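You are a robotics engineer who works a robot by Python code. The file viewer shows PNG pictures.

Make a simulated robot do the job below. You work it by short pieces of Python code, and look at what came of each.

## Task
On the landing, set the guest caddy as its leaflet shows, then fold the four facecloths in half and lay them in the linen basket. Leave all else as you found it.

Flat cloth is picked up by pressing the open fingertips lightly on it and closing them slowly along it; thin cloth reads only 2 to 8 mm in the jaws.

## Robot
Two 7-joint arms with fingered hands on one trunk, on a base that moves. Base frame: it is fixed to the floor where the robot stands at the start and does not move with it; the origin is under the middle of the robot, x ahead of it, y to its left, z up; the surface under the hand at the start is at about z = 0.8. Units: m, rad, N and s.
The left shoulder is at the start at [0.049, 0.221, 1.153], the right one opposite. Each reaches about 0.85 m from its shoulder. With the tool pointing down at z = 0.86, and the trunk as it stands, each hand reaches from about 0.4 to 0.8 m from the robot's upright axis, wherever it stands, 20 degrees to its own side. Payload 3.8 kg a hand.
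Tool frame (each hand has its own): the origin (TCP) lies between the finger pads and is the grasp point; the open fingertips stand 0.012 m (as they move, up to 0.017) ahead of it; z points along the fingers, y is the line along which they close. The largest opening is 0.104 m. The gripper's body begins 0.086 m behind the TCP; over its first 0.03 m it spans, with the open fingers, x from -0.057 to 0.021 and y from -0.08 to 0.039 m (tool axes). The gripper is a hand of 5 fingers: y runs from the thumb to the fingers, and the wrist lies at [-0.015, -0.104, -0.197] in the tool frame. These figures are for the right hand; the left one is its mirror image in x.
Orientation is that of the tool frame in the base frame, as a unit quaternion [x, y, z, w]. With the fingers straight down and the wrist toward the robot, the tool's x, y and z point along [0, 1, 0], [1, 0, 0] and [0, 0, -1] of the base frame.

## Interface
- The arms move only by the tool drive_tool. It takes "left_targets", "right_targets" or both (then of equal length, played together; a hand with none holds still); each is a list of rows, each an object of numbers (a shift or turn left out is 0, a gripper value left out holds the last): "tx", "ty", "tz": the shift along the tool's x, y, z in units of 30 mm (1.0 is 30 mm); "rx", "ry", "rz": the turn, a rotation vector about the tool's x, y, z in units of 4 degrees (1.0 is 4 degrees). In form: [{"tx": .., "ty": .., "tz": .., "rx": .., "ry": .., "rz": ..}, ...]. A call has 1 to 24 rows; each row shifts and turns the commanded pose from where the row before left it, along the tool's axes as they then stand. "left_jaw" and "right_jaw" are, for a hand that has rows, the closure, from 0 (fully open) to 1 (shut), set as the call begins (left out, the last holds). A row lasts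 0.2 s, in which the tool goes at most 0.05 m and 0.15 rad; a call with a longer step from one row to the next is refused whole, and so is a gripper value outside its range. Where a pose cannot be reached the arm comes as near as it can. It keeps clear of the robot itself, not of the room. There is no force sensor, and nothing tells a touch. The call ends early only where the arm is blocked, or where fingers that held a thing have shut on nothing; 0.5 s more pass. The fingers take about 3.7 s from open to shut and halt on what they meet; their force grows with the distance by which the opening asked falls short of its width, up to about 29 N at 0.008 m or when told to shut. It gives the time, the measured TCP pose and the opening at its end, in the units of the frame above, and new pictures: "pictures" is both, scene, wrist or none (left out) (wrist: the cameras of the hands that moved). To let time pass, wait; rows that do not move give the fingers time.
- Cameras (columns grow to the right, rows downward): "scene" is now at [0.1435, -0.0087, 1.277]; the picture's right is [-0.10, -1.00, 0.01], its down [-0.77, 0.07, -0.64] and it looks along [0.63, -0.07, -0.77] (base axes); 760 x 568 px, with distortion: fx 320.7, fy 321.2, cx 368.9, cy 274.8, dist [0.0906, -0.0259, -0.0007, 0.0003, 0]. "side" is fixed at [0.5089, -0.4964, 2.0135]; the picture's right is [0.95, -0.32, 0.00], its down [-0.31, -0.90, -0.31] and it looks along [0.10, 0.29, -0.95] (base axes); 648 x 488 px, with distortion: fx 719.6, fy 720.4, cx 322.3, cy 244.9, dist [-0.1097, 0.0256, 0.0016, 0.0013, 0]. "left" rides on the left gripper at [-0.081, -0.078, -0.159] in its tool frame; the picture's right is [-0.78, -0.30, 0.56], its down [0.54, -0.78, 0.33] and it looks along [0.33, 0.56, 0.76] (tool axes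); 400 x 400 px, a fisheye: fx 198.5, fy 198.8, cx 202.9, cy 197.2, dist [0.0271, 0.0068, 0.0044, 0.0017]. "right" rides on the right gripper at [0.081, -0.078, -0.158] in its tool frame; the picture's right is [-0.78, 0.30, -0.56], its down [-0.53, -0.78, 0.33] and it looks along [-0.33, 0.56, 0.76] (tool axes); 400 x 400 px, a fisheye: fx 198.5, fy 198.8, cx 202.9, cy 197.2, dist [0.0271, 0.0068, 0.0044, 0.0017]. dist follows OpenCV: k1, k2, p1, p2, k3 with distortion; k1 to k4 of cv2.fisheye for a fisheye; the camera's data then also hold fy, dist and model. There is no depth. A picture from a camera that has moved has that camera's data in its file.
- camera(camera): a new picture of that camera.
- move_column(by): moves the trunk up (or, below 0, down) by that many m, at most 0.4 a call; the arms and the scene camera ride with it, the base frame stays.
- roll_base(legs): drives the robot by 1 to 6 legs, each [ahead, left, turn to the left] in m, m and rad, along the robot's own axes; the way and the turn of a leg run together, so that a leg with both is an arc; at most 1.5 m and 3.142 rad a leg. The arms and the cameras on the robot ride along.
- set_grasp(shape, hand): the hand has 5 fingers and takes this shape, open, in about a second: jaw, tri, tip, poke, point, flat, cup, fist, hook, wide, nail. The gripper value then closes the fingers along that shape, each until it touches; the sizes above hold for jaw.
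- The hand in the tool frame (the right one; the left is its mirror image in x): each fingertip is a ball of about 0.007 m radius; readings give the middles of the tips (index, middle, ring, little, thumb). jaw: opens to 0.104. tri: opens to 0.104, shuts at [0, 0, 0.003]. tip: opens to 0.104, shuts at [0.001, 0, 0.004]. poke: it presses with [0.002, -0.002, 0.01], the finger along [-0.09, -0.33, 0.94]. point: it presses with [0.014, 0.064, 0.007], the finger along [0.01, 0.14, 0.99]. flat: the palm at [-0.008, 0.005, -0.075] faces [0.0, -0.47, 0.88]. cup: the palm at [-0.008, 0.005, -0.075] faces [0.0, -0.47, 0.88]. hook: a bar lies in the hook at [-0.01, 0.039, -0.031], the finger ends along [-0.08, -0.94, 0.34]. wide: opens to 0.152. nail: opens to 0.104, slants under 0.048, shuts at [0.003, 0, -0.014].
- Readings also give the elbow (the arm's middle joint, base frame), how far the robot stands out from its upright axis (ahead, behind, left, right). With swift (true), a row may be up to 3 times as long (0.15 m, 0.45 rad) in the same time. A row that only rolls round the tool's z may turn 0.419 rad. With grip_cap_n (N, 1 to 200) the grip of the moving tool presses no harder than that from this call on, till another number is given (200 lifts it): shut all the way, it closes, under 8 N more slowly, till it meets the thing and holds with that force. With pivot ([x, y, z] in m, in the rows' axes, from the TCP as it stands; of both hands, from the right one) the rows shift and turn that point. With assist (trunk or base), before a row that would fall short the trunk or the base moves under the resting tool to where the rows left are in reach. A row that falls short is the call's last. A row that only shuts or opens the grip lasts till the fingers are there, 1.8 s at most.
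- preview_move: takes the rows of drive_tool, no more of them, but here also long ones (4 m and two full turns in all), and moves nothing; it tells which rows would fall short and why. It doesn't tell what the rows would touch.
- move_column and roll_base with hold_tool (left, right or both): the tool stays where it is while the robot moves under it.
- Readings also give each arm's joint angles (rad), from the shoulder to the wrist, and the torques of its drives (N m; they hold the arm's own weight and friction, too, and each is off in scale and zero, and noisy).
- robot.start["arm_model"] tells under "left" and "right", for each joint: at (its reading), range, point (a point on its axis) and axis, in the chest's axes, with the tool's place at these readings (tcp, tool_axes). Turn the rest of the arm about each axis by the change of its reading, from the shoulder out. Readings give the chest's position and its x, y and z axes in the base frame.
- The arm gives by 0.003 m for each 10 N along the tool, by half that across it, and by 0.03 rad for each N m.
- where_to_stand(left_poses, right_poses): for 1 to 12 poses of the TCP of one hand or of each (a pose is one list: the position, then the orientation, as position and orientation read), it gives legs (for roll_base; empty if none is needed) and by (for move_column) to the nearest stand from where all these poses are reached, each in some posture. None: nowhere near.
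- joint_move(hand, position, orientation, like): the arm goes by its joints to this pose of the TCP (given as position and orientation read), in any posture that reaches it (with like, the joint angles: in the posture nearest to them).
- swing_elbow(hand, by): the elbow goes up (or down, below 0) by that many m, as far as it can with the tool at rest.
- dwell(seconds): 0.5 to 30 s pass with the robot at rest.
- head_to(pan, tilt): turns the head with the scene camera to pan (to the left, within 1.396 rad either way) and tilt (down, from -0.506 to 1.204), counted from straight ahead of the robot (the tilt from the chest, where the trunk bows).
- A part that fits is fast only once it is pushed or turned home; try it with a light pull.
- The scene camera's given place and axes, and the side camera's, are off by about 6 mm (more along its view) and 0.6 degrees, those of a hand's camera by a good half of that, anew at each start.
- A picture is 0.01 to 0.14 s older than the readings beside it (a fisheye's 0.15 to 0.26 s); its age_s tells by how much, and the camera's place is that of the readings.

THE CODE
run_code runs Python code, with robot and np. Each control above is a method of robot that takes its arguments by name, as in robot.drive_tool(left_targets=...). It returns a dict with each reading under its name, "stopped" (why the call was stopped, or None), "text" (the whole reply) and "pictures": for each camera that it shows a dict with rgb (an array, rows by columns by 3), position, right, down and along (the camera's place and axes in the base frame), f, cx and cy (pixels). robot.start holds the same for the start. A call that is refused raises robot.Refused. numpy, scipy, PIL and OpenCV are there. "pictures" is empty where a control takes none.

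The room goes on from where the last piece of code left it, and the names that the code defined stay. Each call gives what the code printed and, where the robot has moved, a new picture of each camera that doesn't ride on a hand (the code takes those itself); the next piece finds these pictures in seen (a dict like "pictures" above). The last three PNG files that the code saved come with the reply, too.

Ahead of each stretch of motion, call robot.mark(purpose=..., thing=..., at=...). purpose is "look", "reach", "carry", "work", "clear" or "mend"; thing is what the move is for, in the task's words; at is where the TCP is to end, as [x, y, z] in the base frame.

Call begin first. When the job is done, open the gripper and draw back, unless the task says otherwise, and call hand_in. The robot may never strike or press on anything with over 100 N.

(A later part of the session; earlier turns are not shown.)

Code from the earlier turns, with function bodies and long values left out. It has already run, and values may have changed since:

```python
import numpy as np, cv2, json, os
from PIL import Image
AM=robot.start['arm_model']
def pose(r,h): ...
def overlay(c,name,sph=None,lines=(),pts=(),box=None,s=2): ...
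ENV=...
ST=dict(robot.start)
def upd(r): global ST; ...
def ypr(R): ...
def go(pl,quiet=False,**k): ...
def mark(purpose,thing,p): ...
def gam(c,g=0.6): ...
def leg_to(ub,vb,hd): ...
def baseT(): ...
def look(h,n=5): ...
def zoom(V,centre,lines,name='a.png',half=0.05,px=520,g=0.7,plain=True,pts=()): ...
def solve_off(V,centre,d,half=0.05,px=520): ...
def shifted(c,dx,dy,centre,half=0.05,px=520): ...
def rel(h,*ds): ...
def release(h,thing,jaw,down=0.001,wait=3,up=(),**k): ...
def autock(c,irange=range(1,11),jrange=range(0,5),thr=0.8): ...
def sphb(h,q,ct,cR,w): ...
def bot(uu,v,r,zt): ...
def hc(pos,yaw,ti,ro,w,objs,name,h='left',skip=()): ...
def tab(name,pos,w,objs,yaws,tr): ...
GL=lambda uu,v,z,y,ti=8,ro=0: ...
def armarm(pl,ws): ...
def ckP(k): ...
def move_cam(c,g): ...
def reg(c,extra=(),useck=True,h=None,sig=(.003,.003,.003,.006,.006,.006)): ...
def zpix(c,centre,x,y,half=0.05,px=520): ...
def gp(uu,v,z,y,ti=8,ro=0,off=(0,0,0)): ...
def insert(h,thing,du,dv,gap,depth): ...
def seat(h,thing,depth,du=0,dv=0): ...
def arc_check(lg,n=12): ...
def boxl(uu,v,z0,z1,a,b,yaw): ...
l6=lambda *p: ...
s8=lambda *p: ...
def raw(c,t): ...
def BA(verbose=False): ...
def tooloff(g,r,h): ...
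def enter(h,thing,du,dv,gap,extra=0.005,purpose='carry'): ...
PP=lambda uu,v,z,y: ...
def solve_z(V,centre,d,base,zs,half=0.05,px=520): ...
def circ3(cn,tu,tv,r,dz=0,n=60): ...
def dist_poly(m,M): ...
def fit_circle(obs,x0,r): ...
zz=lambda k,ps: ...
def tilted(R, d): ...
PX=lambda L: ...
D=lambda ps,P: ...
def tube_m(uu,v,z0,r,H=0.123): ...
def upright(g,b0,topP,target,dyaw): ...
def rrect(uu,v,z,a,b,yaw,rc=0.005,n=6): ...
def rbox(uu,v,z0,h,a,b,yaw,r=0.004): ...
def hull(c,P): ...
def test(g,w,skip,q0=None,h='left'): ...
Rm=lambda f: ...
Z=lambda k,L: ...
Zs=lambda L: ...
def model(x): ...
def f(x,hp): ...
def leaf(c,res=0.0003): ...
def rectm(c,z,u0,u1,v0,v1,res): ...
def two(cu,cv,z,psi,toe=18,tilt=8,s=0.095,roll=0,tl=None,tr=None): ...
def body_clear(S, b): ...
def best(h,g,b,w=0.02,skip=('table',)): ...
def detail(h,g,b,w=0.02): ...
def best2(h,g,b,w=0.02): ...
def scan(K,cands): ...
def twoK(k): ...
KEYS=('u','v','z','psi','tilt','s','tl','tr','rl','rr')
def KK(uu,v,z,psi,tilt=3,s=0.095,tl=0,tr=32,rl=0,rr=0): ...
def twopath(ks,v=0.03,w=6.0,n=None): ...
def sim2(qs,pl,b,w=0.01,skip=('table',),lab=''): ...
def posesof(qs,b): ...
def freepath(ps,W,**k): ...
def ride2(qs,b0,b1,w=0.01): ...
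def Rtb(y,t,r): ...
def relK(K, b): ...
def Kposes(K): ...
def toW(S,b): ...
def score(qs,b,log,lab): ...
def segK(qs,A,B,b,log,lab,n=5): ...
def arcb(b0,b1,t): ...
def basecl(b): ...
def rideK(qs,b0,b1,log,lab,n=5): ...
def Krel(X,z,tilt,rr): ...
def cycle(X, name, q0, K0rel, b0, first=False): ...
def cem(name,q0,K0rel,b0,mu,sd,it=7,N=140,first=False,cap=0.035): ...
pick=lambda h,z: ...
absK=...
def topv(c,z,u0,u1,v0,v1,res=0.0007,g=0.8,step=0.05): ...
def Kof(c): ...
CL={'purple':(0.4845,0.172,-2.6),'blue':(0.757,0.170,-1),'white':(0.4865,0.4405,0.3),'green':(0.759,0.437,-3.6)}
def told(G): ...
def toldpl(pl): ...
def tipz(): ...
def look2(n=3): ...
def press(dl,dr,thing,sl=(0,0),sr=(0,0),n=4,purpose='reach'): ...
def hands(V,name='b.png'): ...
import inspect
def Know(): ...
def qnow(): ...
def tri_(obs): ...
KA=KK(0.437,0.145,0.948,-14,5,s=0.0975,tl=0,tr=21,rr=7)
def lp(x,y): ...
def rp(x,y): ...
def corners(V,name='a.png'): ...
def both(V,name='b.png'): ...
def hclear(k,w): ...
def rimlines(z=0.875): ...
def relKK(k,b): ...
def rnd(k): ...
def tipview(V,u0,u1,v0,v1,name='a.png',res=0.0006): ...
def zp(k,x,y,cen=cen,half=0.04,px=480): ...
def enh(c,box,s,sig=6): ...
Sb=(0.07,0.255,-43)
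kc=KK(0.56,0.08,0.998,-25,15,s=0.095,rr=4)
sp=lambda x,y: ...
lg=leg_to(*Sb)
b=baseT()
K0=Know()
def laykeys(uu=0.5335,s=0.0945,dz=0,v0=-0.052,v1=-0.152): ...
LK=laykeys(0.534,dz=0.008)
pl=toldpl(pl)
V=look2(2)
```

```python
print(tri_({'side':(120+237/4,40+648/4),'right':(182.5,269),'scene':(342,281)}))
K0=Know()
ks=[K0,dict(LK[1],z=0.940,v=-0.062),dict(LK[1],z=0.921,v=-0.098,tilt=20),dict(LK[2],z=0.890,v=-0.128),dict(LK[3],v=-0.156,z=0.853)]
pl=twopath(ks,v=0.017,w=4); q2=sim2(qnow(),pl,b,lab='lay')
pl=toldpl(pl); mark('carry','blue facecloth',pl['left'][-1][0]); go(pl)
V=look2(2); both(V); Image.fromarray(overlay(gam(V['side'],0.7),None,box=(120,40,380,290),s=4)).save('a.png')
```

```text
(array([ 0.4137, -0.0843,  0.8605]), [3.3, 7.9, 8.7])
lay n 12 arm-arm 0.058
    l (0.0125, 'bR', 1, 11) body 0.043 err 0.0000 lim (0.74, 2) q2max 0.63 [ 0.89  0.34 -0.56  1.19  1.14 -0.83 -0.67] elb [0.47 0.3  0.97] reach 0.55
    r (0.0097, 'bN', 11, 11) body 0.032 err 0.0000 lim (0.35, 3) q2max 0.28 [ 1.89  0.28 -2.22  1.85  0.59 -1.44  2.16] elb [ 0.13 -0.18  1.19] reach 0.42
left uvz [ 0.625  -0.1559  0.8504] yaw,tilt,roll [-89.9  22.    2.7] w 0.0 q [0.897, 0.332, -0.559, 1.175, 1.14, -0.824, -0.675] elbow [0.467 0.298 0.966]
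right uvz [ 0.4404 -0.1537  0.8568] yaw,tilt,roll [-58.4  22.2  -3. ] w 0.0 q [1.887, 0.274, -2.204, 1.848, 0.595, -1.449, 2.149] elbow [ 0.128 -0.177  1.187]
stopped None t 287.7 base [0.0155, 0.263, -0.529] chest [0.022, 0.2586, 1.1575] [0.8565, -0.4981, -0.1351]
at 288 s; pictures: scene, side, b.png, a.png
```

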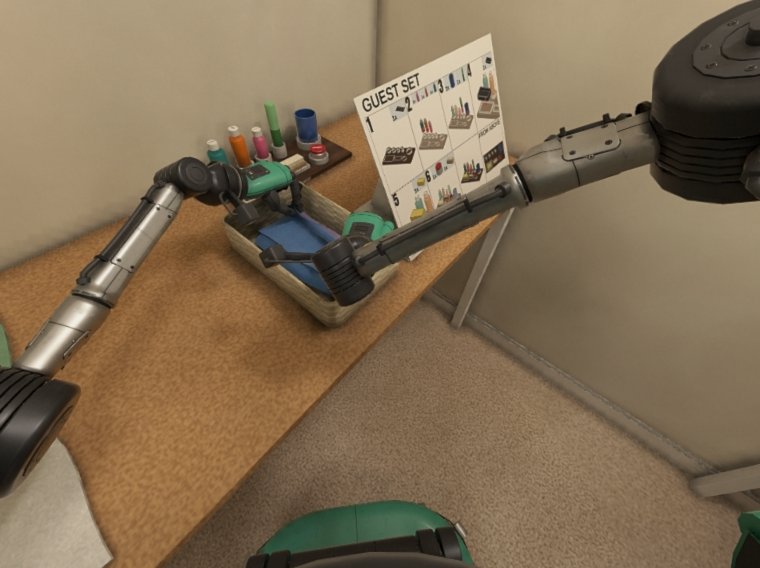

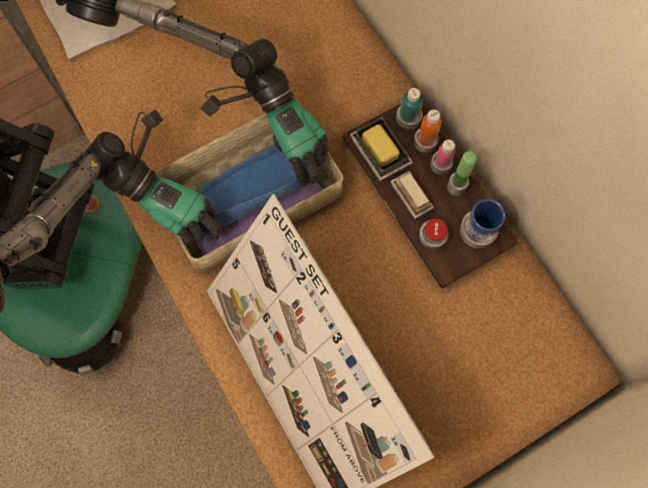

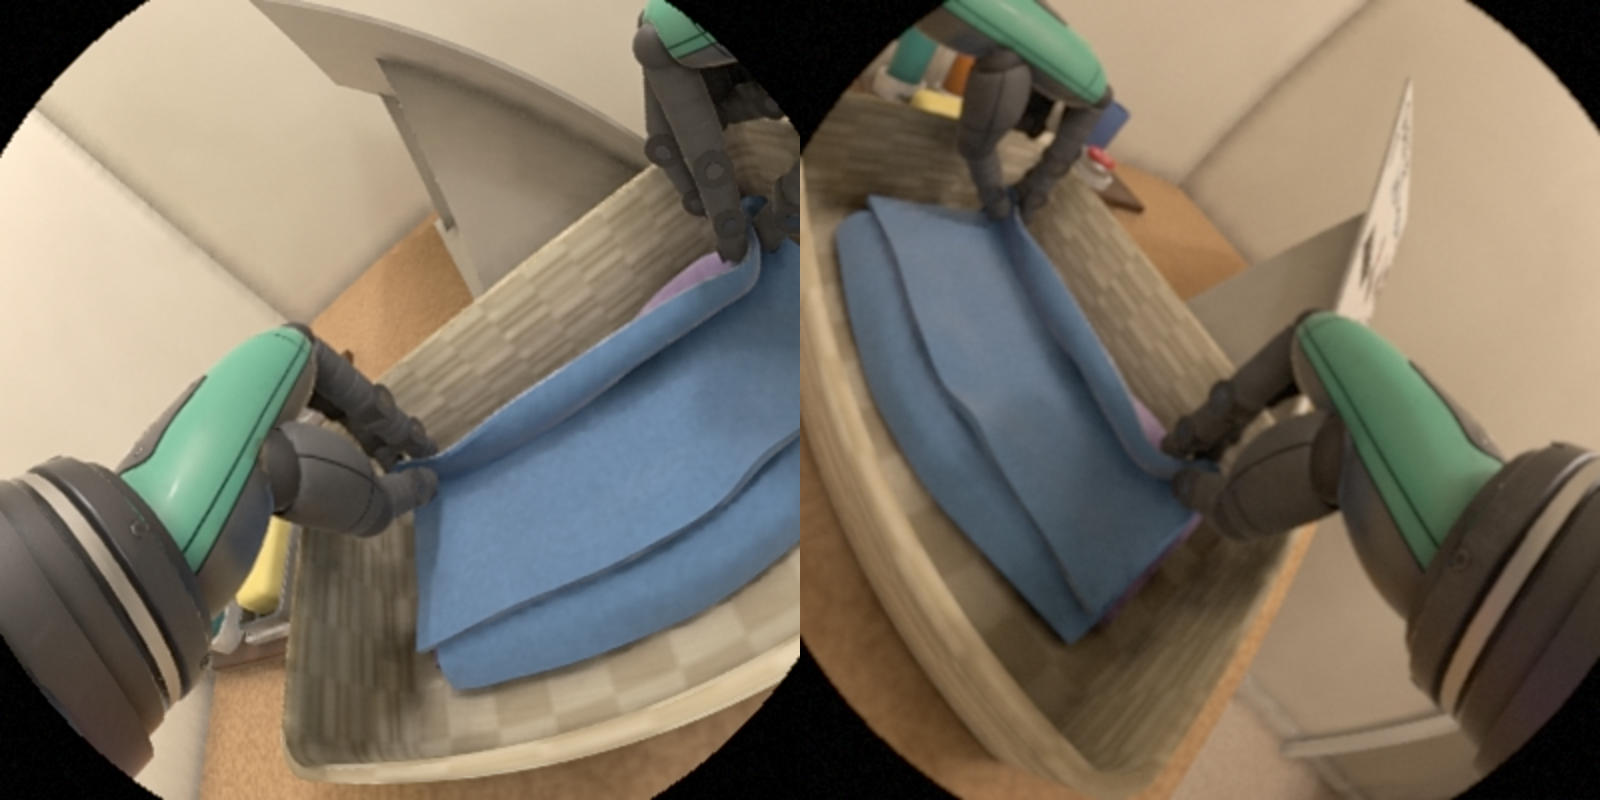

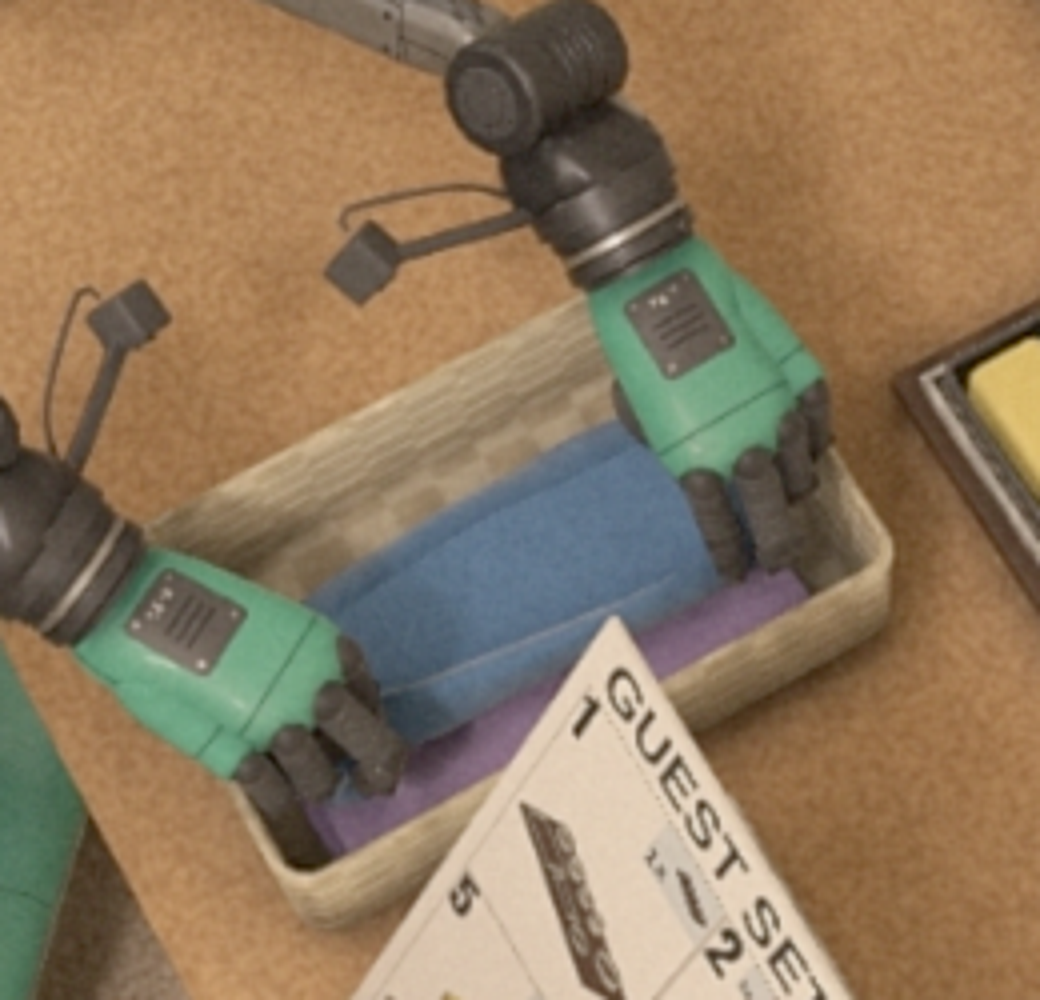

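```python
V=look2(6)
Image.fromarray(np.hstack([topv(V['left'],0.818,0.37,0.70,-0.22,0.0,res=0.0005),topv(V['right'],0.818,0.37,0.70,-0.22,0.0,res=0.0005),topv(V['scene'],0.818,0.37,0.70,-0.22,0.0,res=0.0005)])).save('a.png')
Image.fromarray(np.hstack([overlay(gam(V['left'],0.6),None,box=(190,260,290,360),s=8),overlay(gam(V['right'],0.6),None,box=(100,230,210,330),s=8)])).save('b.png')
```

```text
at 288 s; pictures: a.png, b.png
```

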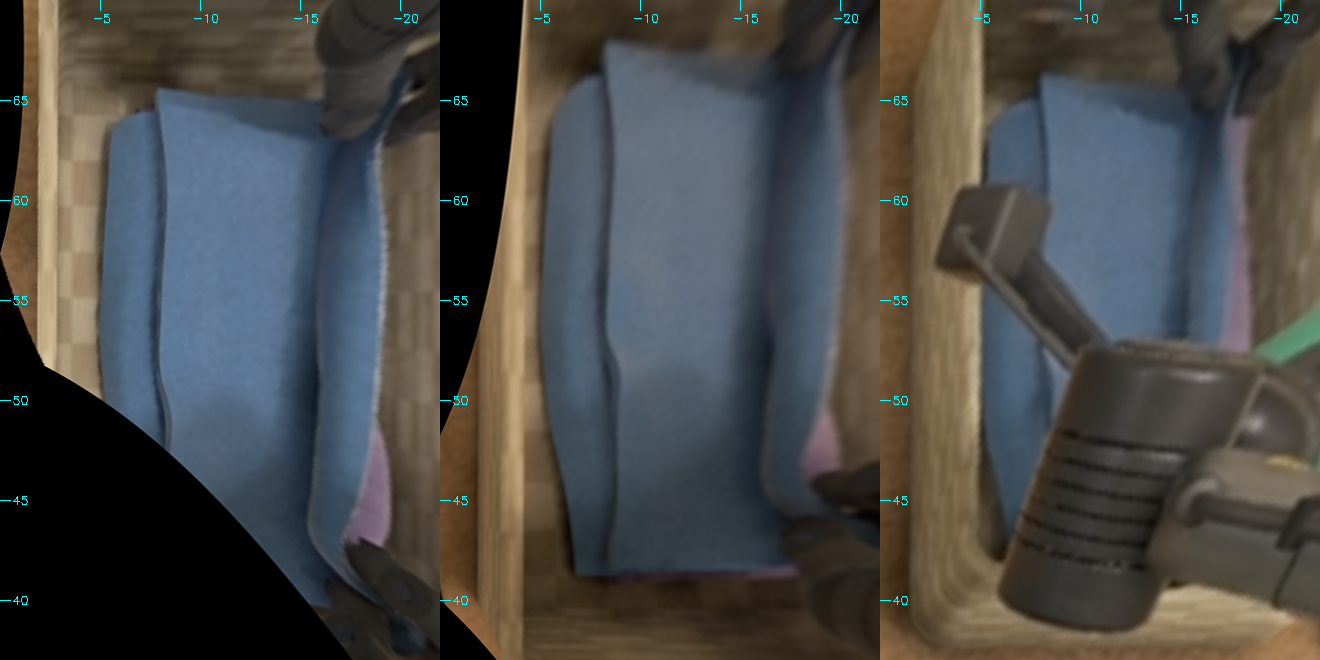

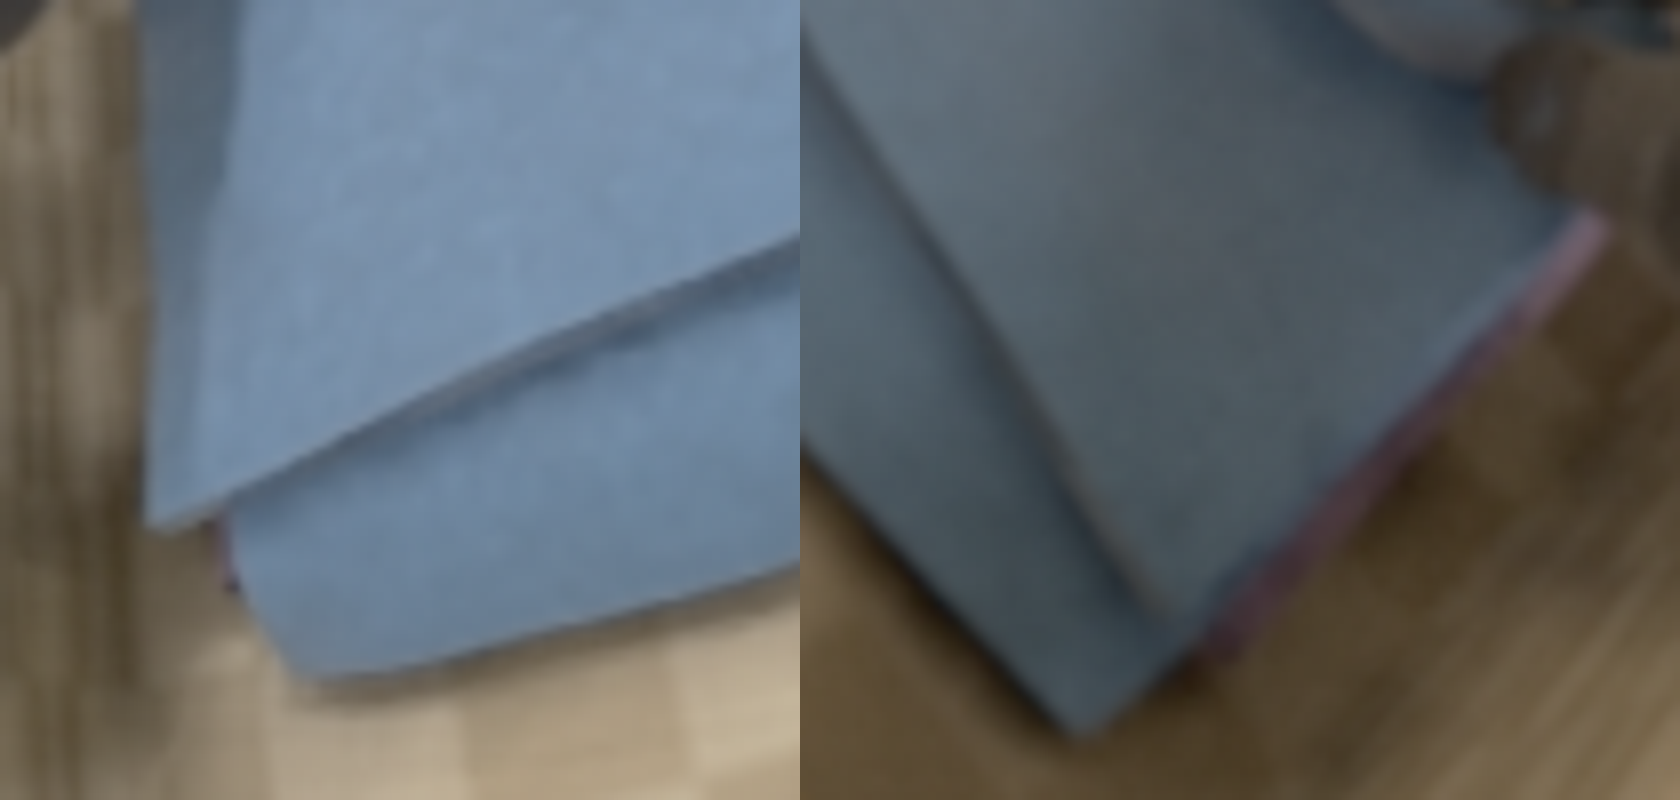

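```python
K0=Know()
ks=[K0,dict(LK[2],z=0.886,v=-0.124),dict(LK[1],z=0.920,v=-0.086,tilt=20),dict(LK[1],z=0.931,v=-0.064,tilt=19)]
pl=twopath(ks,v=0.018,w=4); q2=sim2(qnow(),pl,b,lab='peel')
pl=toldpl(pl); mark('mend','blue facecloth',pl['left'][-1][0]); go(pl)
V=look2(3); both(V); Image.fromarray(overlay(gam(V['side'],0.7),None,box=(120,40,380,290),s=4)).save('a.png')
```

```text
peel n 9 arm-arm 0.059
    l (0.0171, 'bR', 1, 0) body 0.044 err 0.0000 lim (0.76, 2) q2max 0.60 [ 0.82  0.6  -0.45  1.58  1.2  -1.06 -0.45] elb [0.49 0.37 0.98] reach 0.48
    r (0.0128, 'bN', 11, 0) body 0.033 err 0.0000 lim (0.36, 3) q2max 0.28 [ 1.98  0.2  -2.    1.99  0.81 -1.62  2.15] elb [ 0.14 -0.16  1.22] reach 0.39
left uvz [ 0.6259 -0.064   0.9279] yaw,tilt,roll [-89.9  19.2   1.5] w 0.0 q [0.815, 0.595, -0.449, 1.585, 1.182, -1.054, -0.452] elbow [0.492 0.375 0.974]
right uvz [ 0.4416 -0.061   0.9346] yaw,tilt,roll [-57.9  19.1  -0.2] w 0.0 q [1.997, 0.194, -1.99, 1.977, 0.829, -1.623, 2.142] elbow [ 0.144 -0.155  1.222]
stopped None t 289.9 base [0.0155, 0.263, -0.529] chest [0.0225, 0.2588, 1.1558] [0.8563, -0.498, -0.137]
at 290 s; pictures: scene, side, b.png, a.png
```

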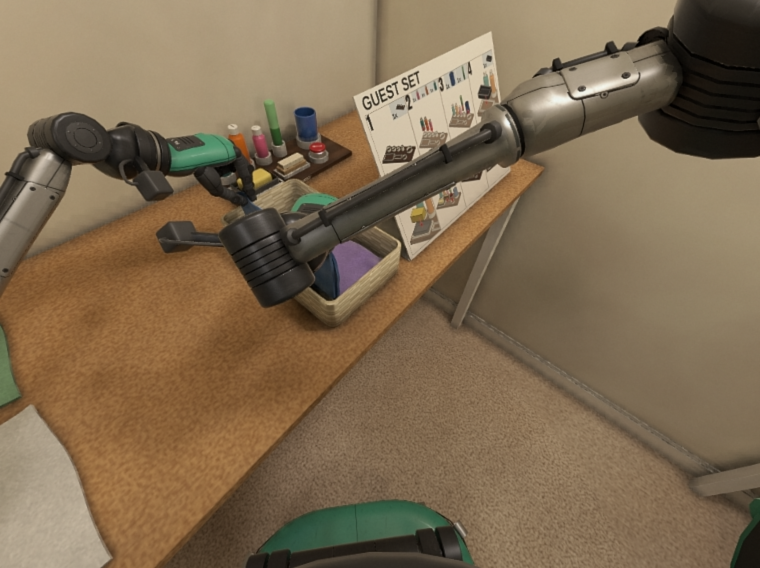

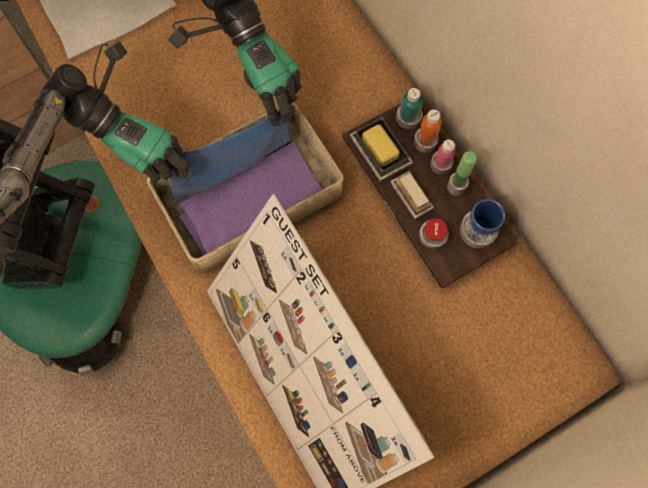

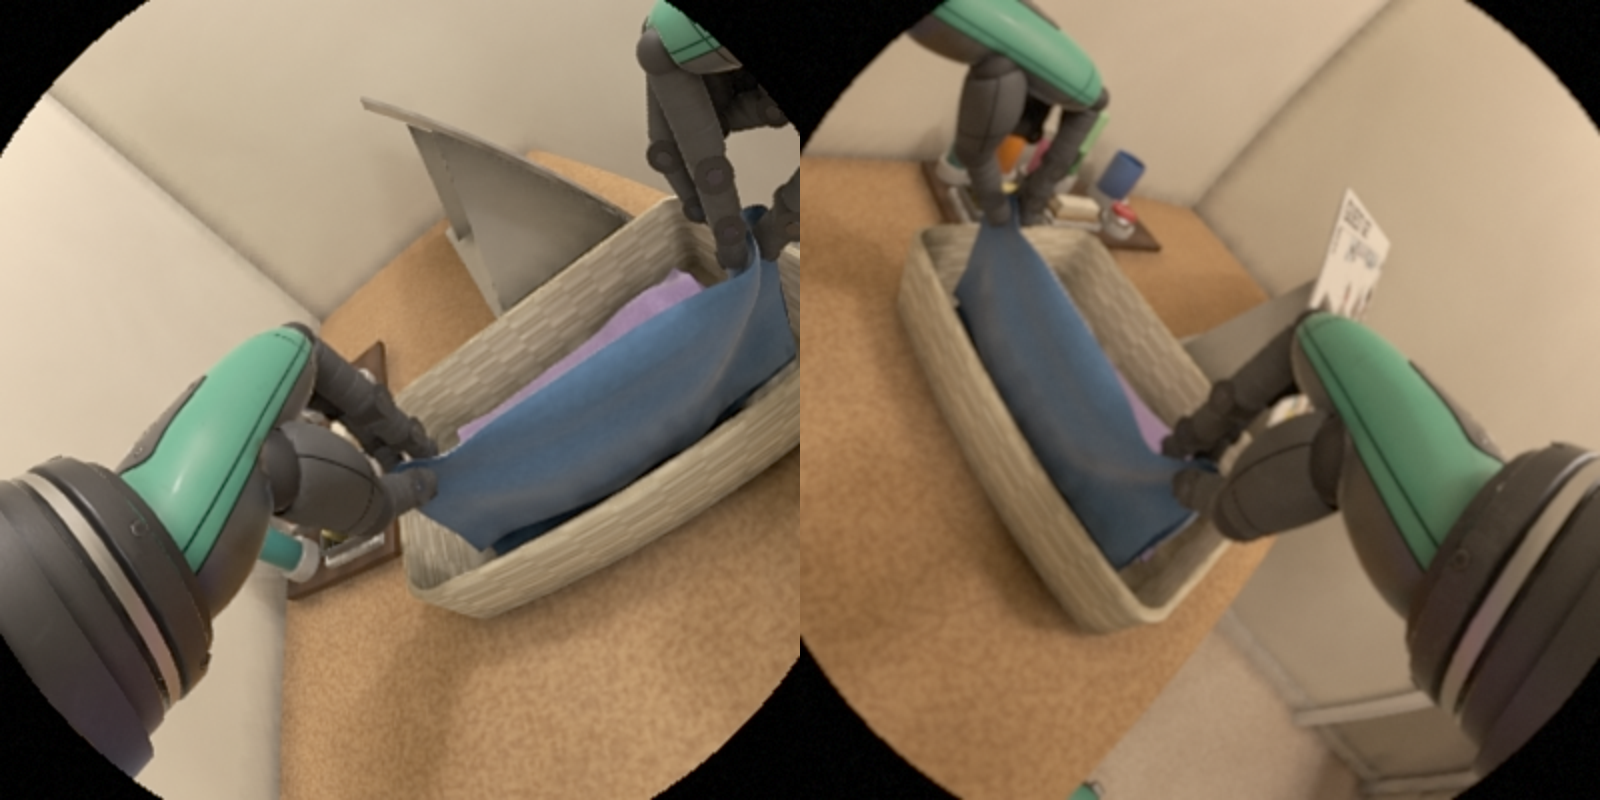

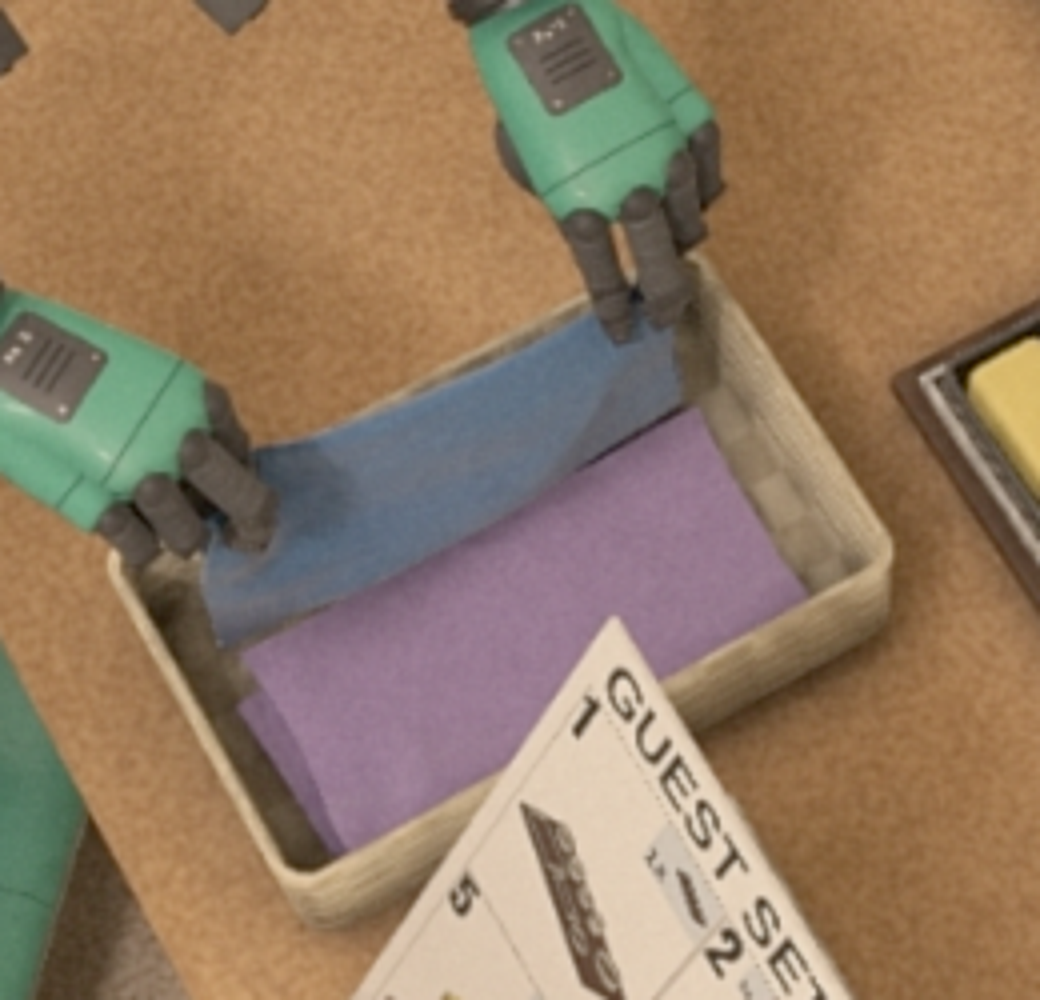

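```python
K0=Know()
ks=[K0,dict(LK[1],z=0.914,v=-0.067),dict(LK[1],z=0.897,v=-0.080,tilt=20),dict(LK[2],z=0.872,v=-0.113),dict(LK[3],v=-0.147,z=0.853)]
pl=twopath(ks,v=0.016,w=4); q2=sim2(qnow(),pl,b,lab='lay')
pl=toldpl(pl); mark('mend','blue facecloth',pl['left'][-1][0]); go(pl)
V=look2(3); both(V)
def basketview(V,z,name='a.png'): Image.fromarray(np.hstack([topv(V[k],z,0.37,0.70,-0.22,0.0,res=0.0005) for k in ('left','right','side')])).save(name)
basketview(V,0.818)
```

```text
lay n 10 arm-arm 0.058
    l (0.016, 'bF', 16, 9) body 0.044 err 0.0000 lim (0.76, 2) q2max 0.60 [ 0.87  0.36 -0.54  1.23  1.14 -0.83 -0.67] elb [0.47 0.31 0.96] reach 0.54
    r (0.0097, 'bN', 11, 9) body 0.032 err 0.0000 lim (0.35, 3) q2max 0.25 [ 1.89  0.25 -2.22  1.86  0.6  -1.45  2.17] elb [ 0.13 -0.18  1.19] reach 0.42
left uvz [ 0.6244 -0.1463  0.8496] yaw,tilt,roll [-90.1  21.9   2.9] w 0.0 q [0.873, 0.358, -0.546, 1.222, 1.136, -0.836, -0.665] elbow [0.468 0.307 0.961]
right uvz [ 0.4415 -0.1434  0.8563] yaw,tilt,roll [-58.1  21.8  -2.8] w 0.0 q [1.85, 0.286, -2.152, 1.857, 0.576, -1.485, 2.117] elbow [ 0.127 -0.179  1.175]
stopped None t 292.8 base [0.0155, 0.263, -0.529] chest [0.0224, 0.2588, 1.1559] [0.8563, -0.498, -0.1369]
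at 293 s; pictures: scene, side, b.png, a.png
```

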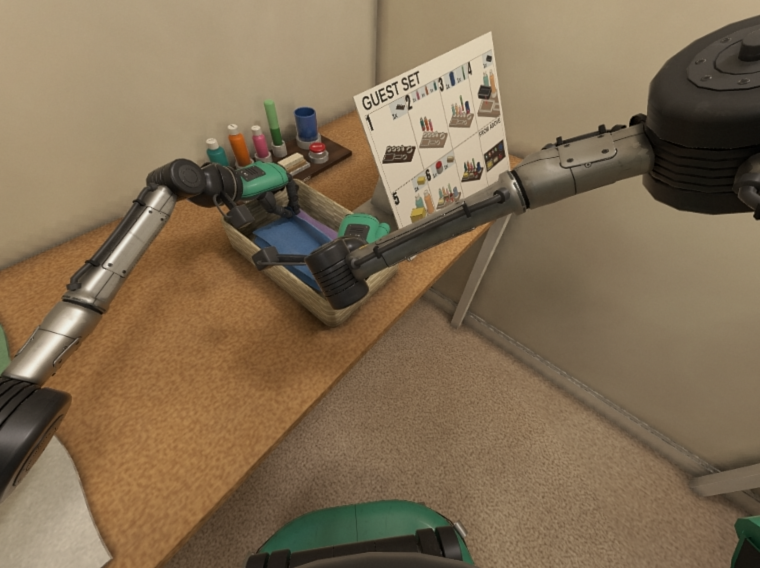

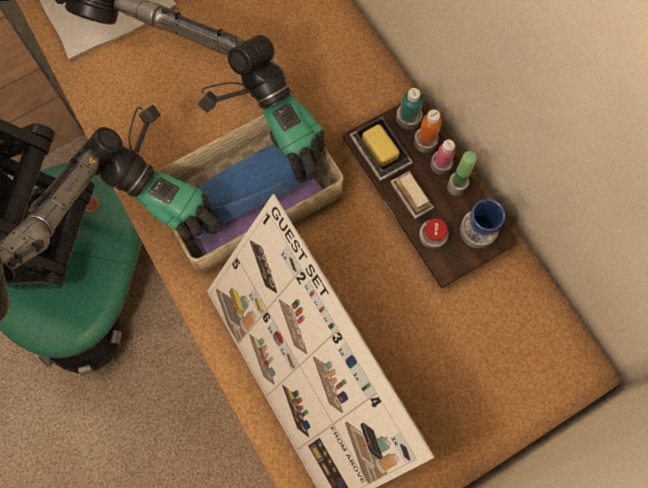

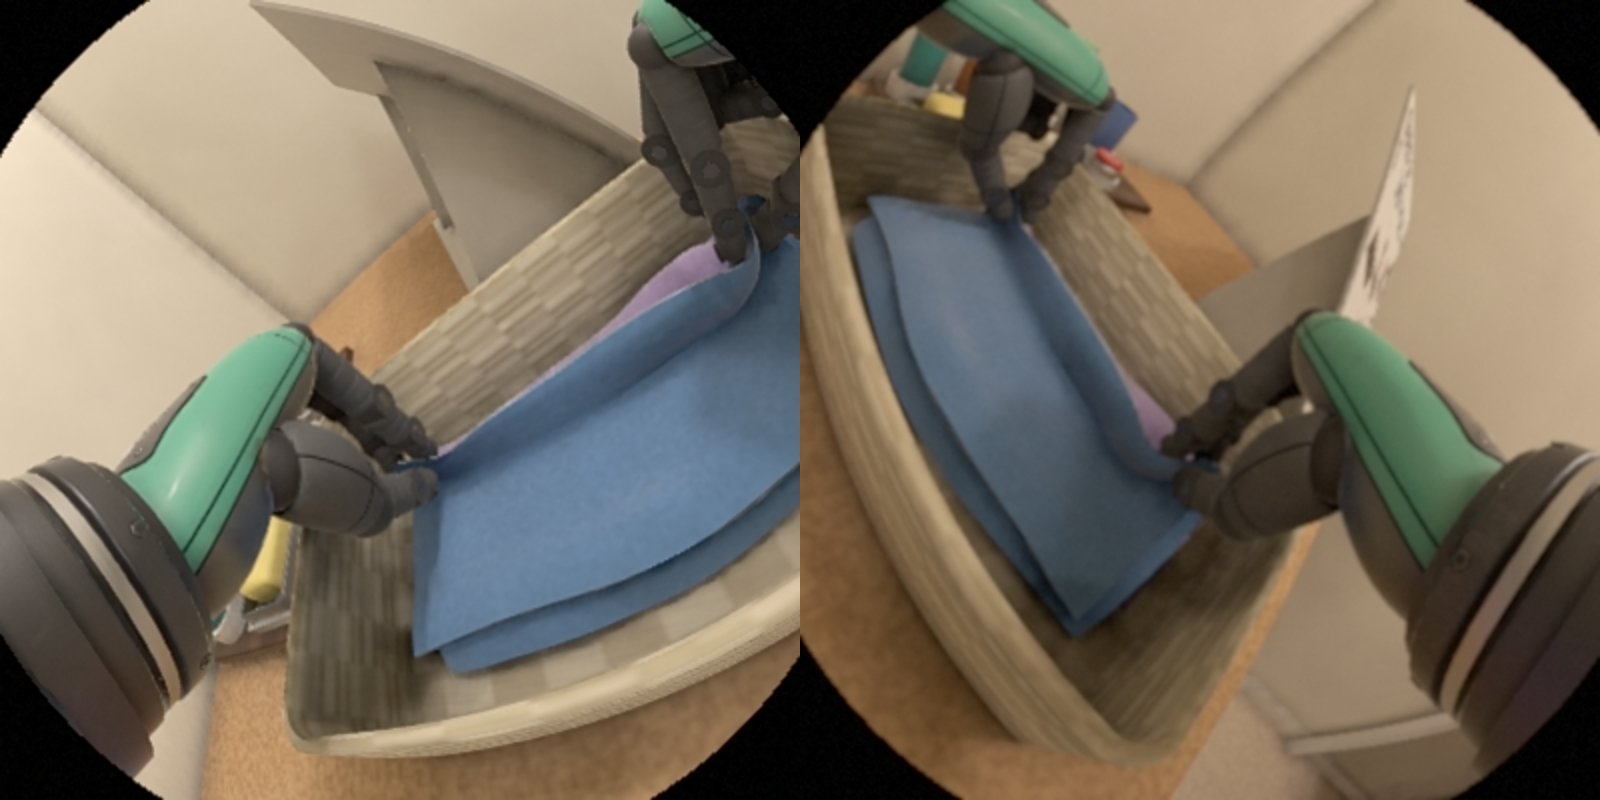

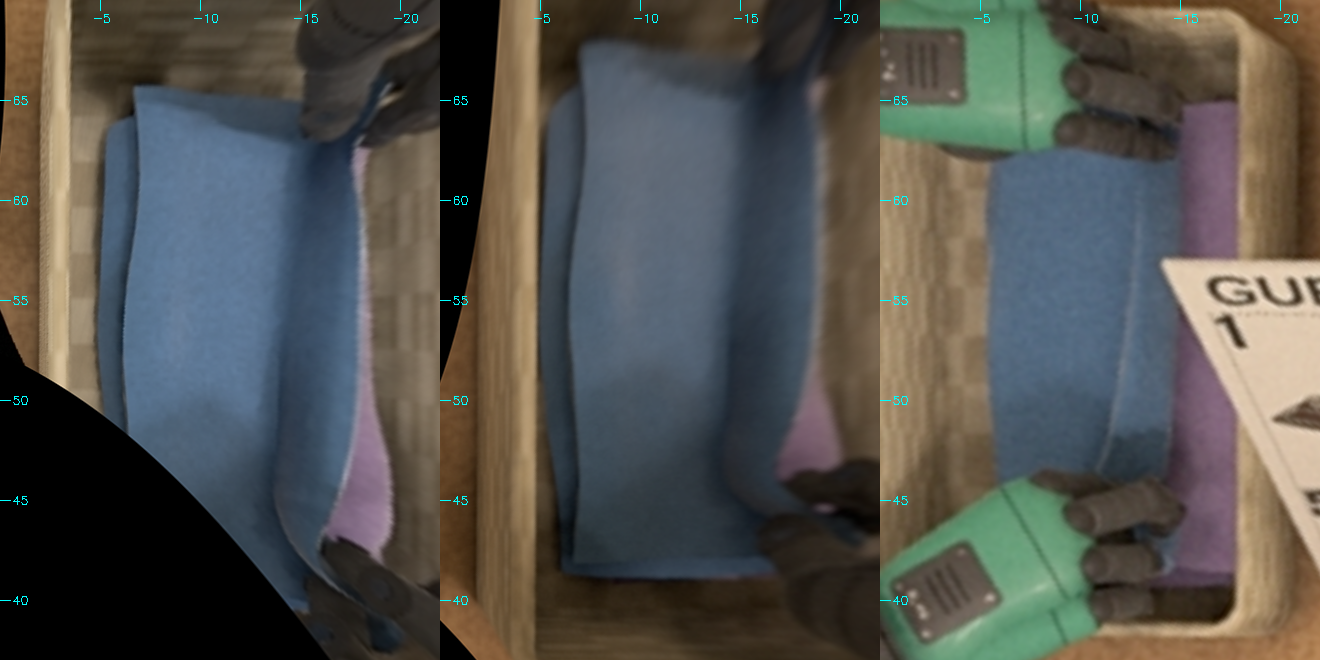

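```python
mark('clear','blue facecloth',pose(ST,'left')[0]+np.array([0,0,0.06]))
pl={h:rel(h,(0,-0.005,0),(0,-0.009,0)) for h in ('left','right')}; go(pl,quiet=True)
def release(thing,jaw=0.81):
    ds=[(0,0,0),(0,-0.001,0.001),(0,-0.002,0.004),(0,-0.004,0.012),(0,-0.005,0.026),(0,-0.004,0.042),(0,0.0,0.055),(0,0.004,0.062)]
    pl={h:rel(h,*ds) for h in ('left','right')}
    sim2(qnow(),pl,baseT(),w=0.02,lab='release'); mark('clear',thing,pl['left'][-1][0]); go(pl,left_jaw=jaw,right_jaw=jaw)
release('blue facecloth')
V=look2(3); both(V); basketview(V,0.820)
```

```text
release n 8 arm-arm 0.054
    l (0.0073, 'bR', 6, 2) body 0.042 err 0.0000 lim (0.74, 2) q2max 0.38 [ 0.94  0.38 -0.54  1.31  1.1  -0.93 -0.54] elb [0.48 0.3  0.98] reach 0.53
    r (0.0113, 'bR', 6, 1) body 0.038 err 0.0000 lim (0.39, 3) q2max 0.34 [ 1.98  0.34 -2.1   1.93  0.69 -1.49  2.04] elb [ 0.11 -0.19  1.22] reach 0.40
left uvz [ 0.625  -0.1515  0.9118] yaw,tilt,roll [-90.1  21.9   2.9] w 0.0215 q [0.956, 0.372, -0.541, 1.293, 1.1, -0.937, -0.545] elbow [0.481 0.301 0.979]
right uvz [ 0.4418 -0.1482  0.9182] yaw,tilt,roll [-58.1  21.7  -2.8] w 0.0208 q [1.984, 0.34, -2.093, 1.929, 0.689, -1.492, 2.037] elbow [ 0.111 -0.184  1.213]
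stopped None t 296.3 base [0.0155, 0.263, -0.529] chest [0.0225, 0.2584, 1.1555] [0.8562, -0.498, -0.1373]
at 296 s; pictures: scene, side, b.png, a.png
```

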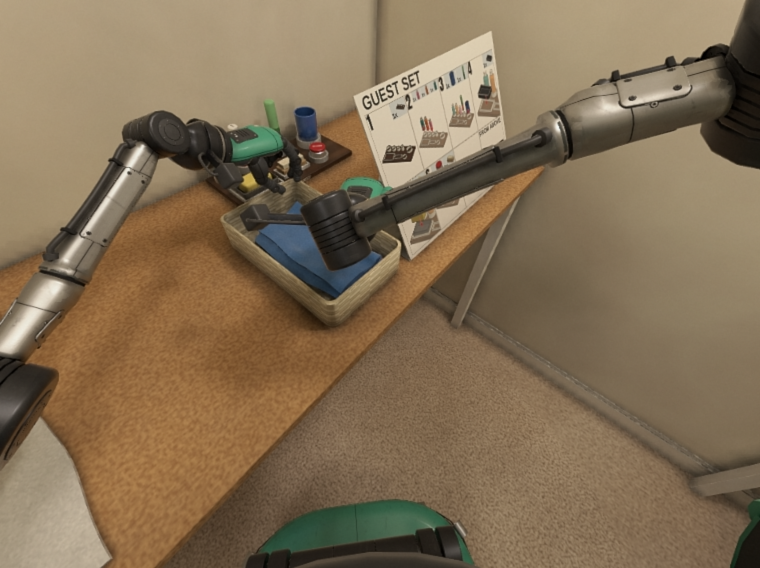

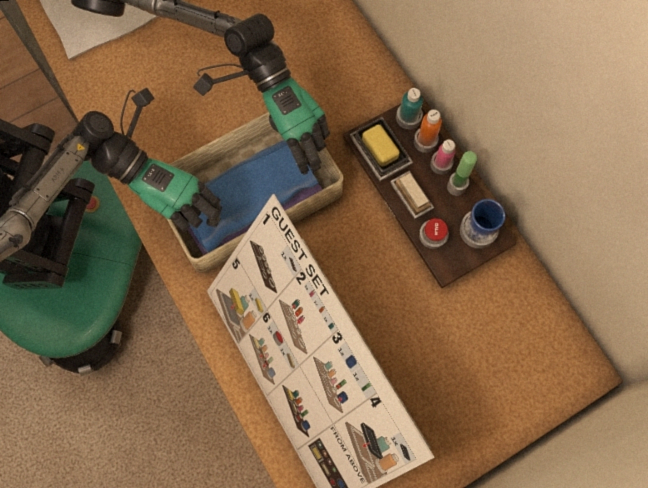

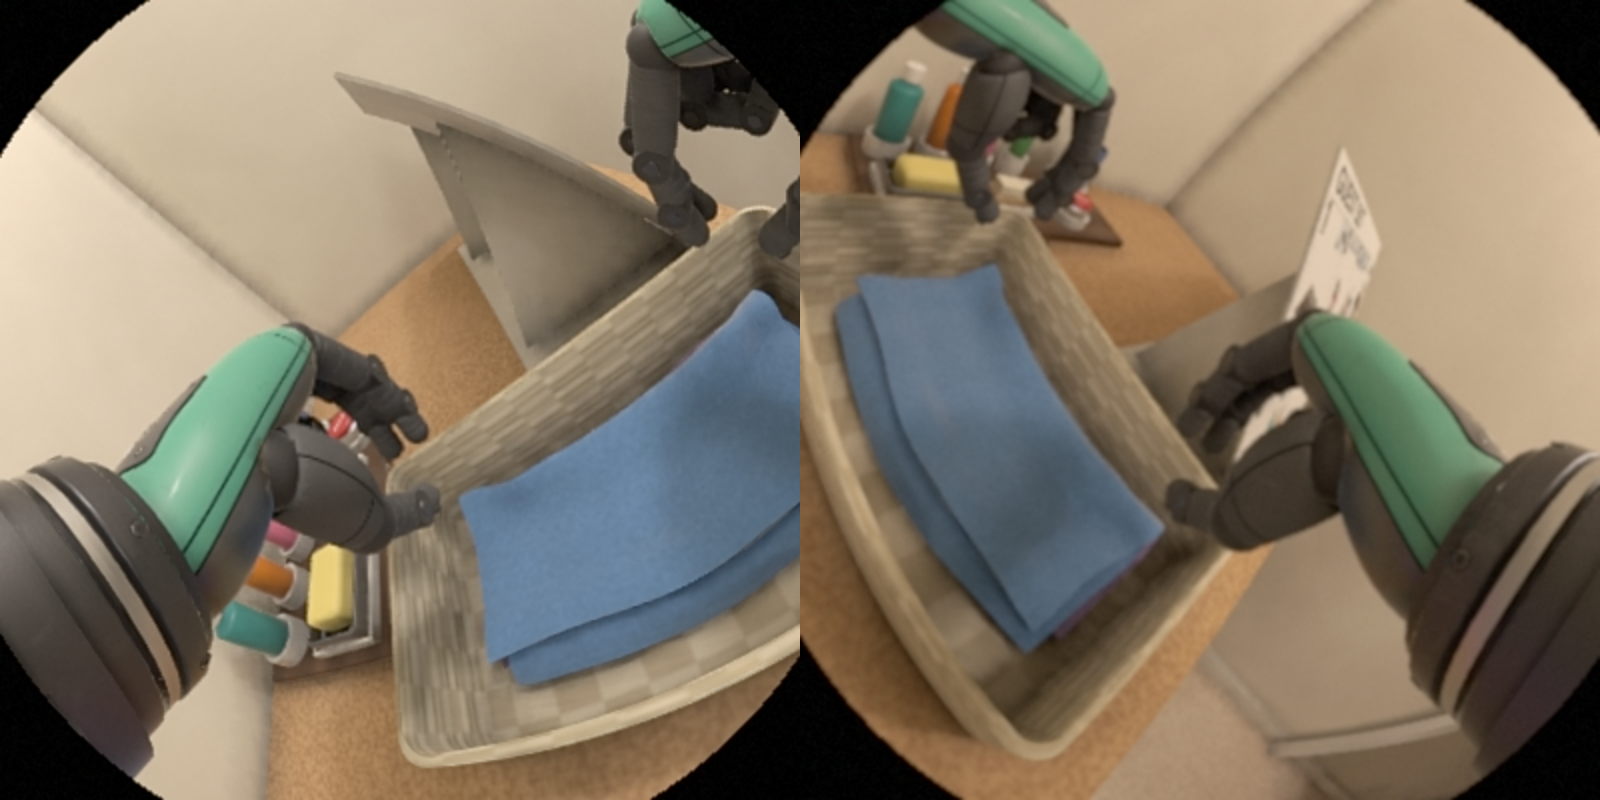

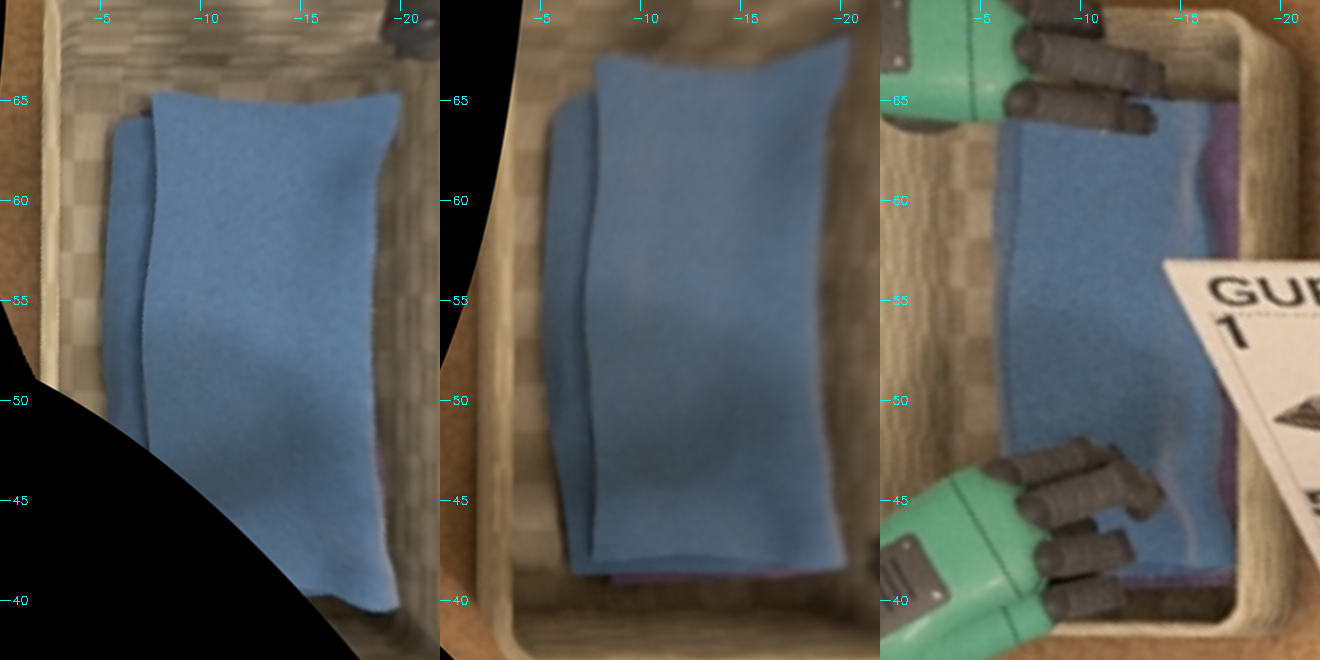

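```python
print('creaseL',tri_({'left':(230.5,247.5),'right':(98.5,132.5)}))
print('creaseR',tri_({'left':(378,145.5),'right':(181.5,263)}))
print('topL',tri_({'left':(245,331),'right':(29,138)}))
print('botL',tri_({'left':(261,342.5),'right':(18.5,155)}))
print(CL); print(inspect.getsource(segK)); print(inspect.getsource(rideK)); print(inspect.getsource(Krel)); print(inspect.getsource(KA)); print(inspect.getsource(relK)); print(KEYS); print(AM['left']['lim'],AM['right']['lim'])
```

```text
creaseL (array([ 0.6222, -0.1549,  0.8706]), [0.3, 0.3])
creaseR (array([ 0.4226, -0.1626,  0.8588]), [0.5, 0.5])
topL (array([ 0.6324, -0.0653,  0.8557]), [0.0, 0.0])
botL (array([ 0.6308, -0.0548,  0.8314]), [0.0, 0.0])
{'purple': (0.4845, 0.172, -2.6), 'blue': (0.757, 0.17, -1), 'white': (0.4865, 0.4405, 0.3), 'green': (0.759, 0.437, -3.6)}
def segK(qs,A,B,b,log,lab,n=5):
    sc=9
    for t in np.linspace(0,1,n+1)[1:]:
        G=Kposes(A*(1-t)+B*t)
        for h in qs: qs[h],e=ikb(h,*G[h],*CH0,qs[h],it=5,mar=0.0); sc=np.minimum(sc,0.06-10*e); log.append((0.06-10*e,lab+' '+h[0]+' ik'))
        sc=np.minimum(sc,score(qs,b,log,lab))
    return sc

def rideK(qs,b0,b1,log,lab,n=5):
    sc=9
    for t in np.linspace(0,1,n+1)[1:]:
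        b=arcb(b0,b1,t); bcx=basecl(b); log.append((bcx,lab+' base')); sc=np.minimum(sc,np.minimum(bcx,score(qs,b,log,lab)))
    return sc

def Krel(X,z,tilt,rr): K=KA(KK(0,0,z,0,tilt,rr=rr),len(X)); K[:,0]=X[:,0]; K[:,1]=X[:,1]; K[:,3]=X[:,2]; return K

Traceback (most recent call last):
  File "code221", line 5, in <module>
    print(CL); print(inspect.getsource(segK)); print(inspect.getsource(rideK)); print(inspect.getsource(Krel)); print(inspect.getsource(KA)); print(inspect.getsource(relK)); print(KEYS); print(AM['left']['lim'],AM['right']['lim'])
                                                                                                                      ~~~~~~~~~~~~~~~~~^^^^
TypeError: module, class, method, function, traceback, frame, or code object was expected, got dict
at 296 s; pictures: none, as the robot has not moved
```

```python
print(KEYS); print(AM['left']['lim'].round(2).tolist(),AM['right']['lim'].round(2).tolist())
for z in (0.85,1.0):
    print([ (uu,round(float(0.5+ENV['wallL'](np.array([[uu,0.5,z]]))[0]),3)) for uu in (0.2,0.25,0.3,0.35,0.4,0.5,0.7)])
```

```text
('u', 'v', 'z', 'psi', 'tilt', 's', 'tl', 'tr', 'rl', 'rr')
[[-1.15, 2.97], [-0.4, 2.57], [-2.57, 2.57], [0.03, 2.51], [-2.86, 2.86], [-2.01, 2.01], [-3.0, 3.0]] [[-1.15, 2.97], [-0.4, 2.57], [-2.57, 2.57], [0.03, 2.51], [-2.86, 2.86], [-2.01, 2.01], [-3.0, 3.0]]
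[(0.2, 0.618), (0.25, 0.597), (0.3, 0.595), (0.35, 0.595), (0.4, 0.603), (0.5, 0.61), (0.7, 0.61)]
[(0.2, 0.618), (0.25, 0.597), (0.3, 0.595), (0.35, 0.595), (0.4, 0.603), (0.5, 0.61), (0.7, 0.61)]
at 296 s; pictures: none, as the robot has not moved
```

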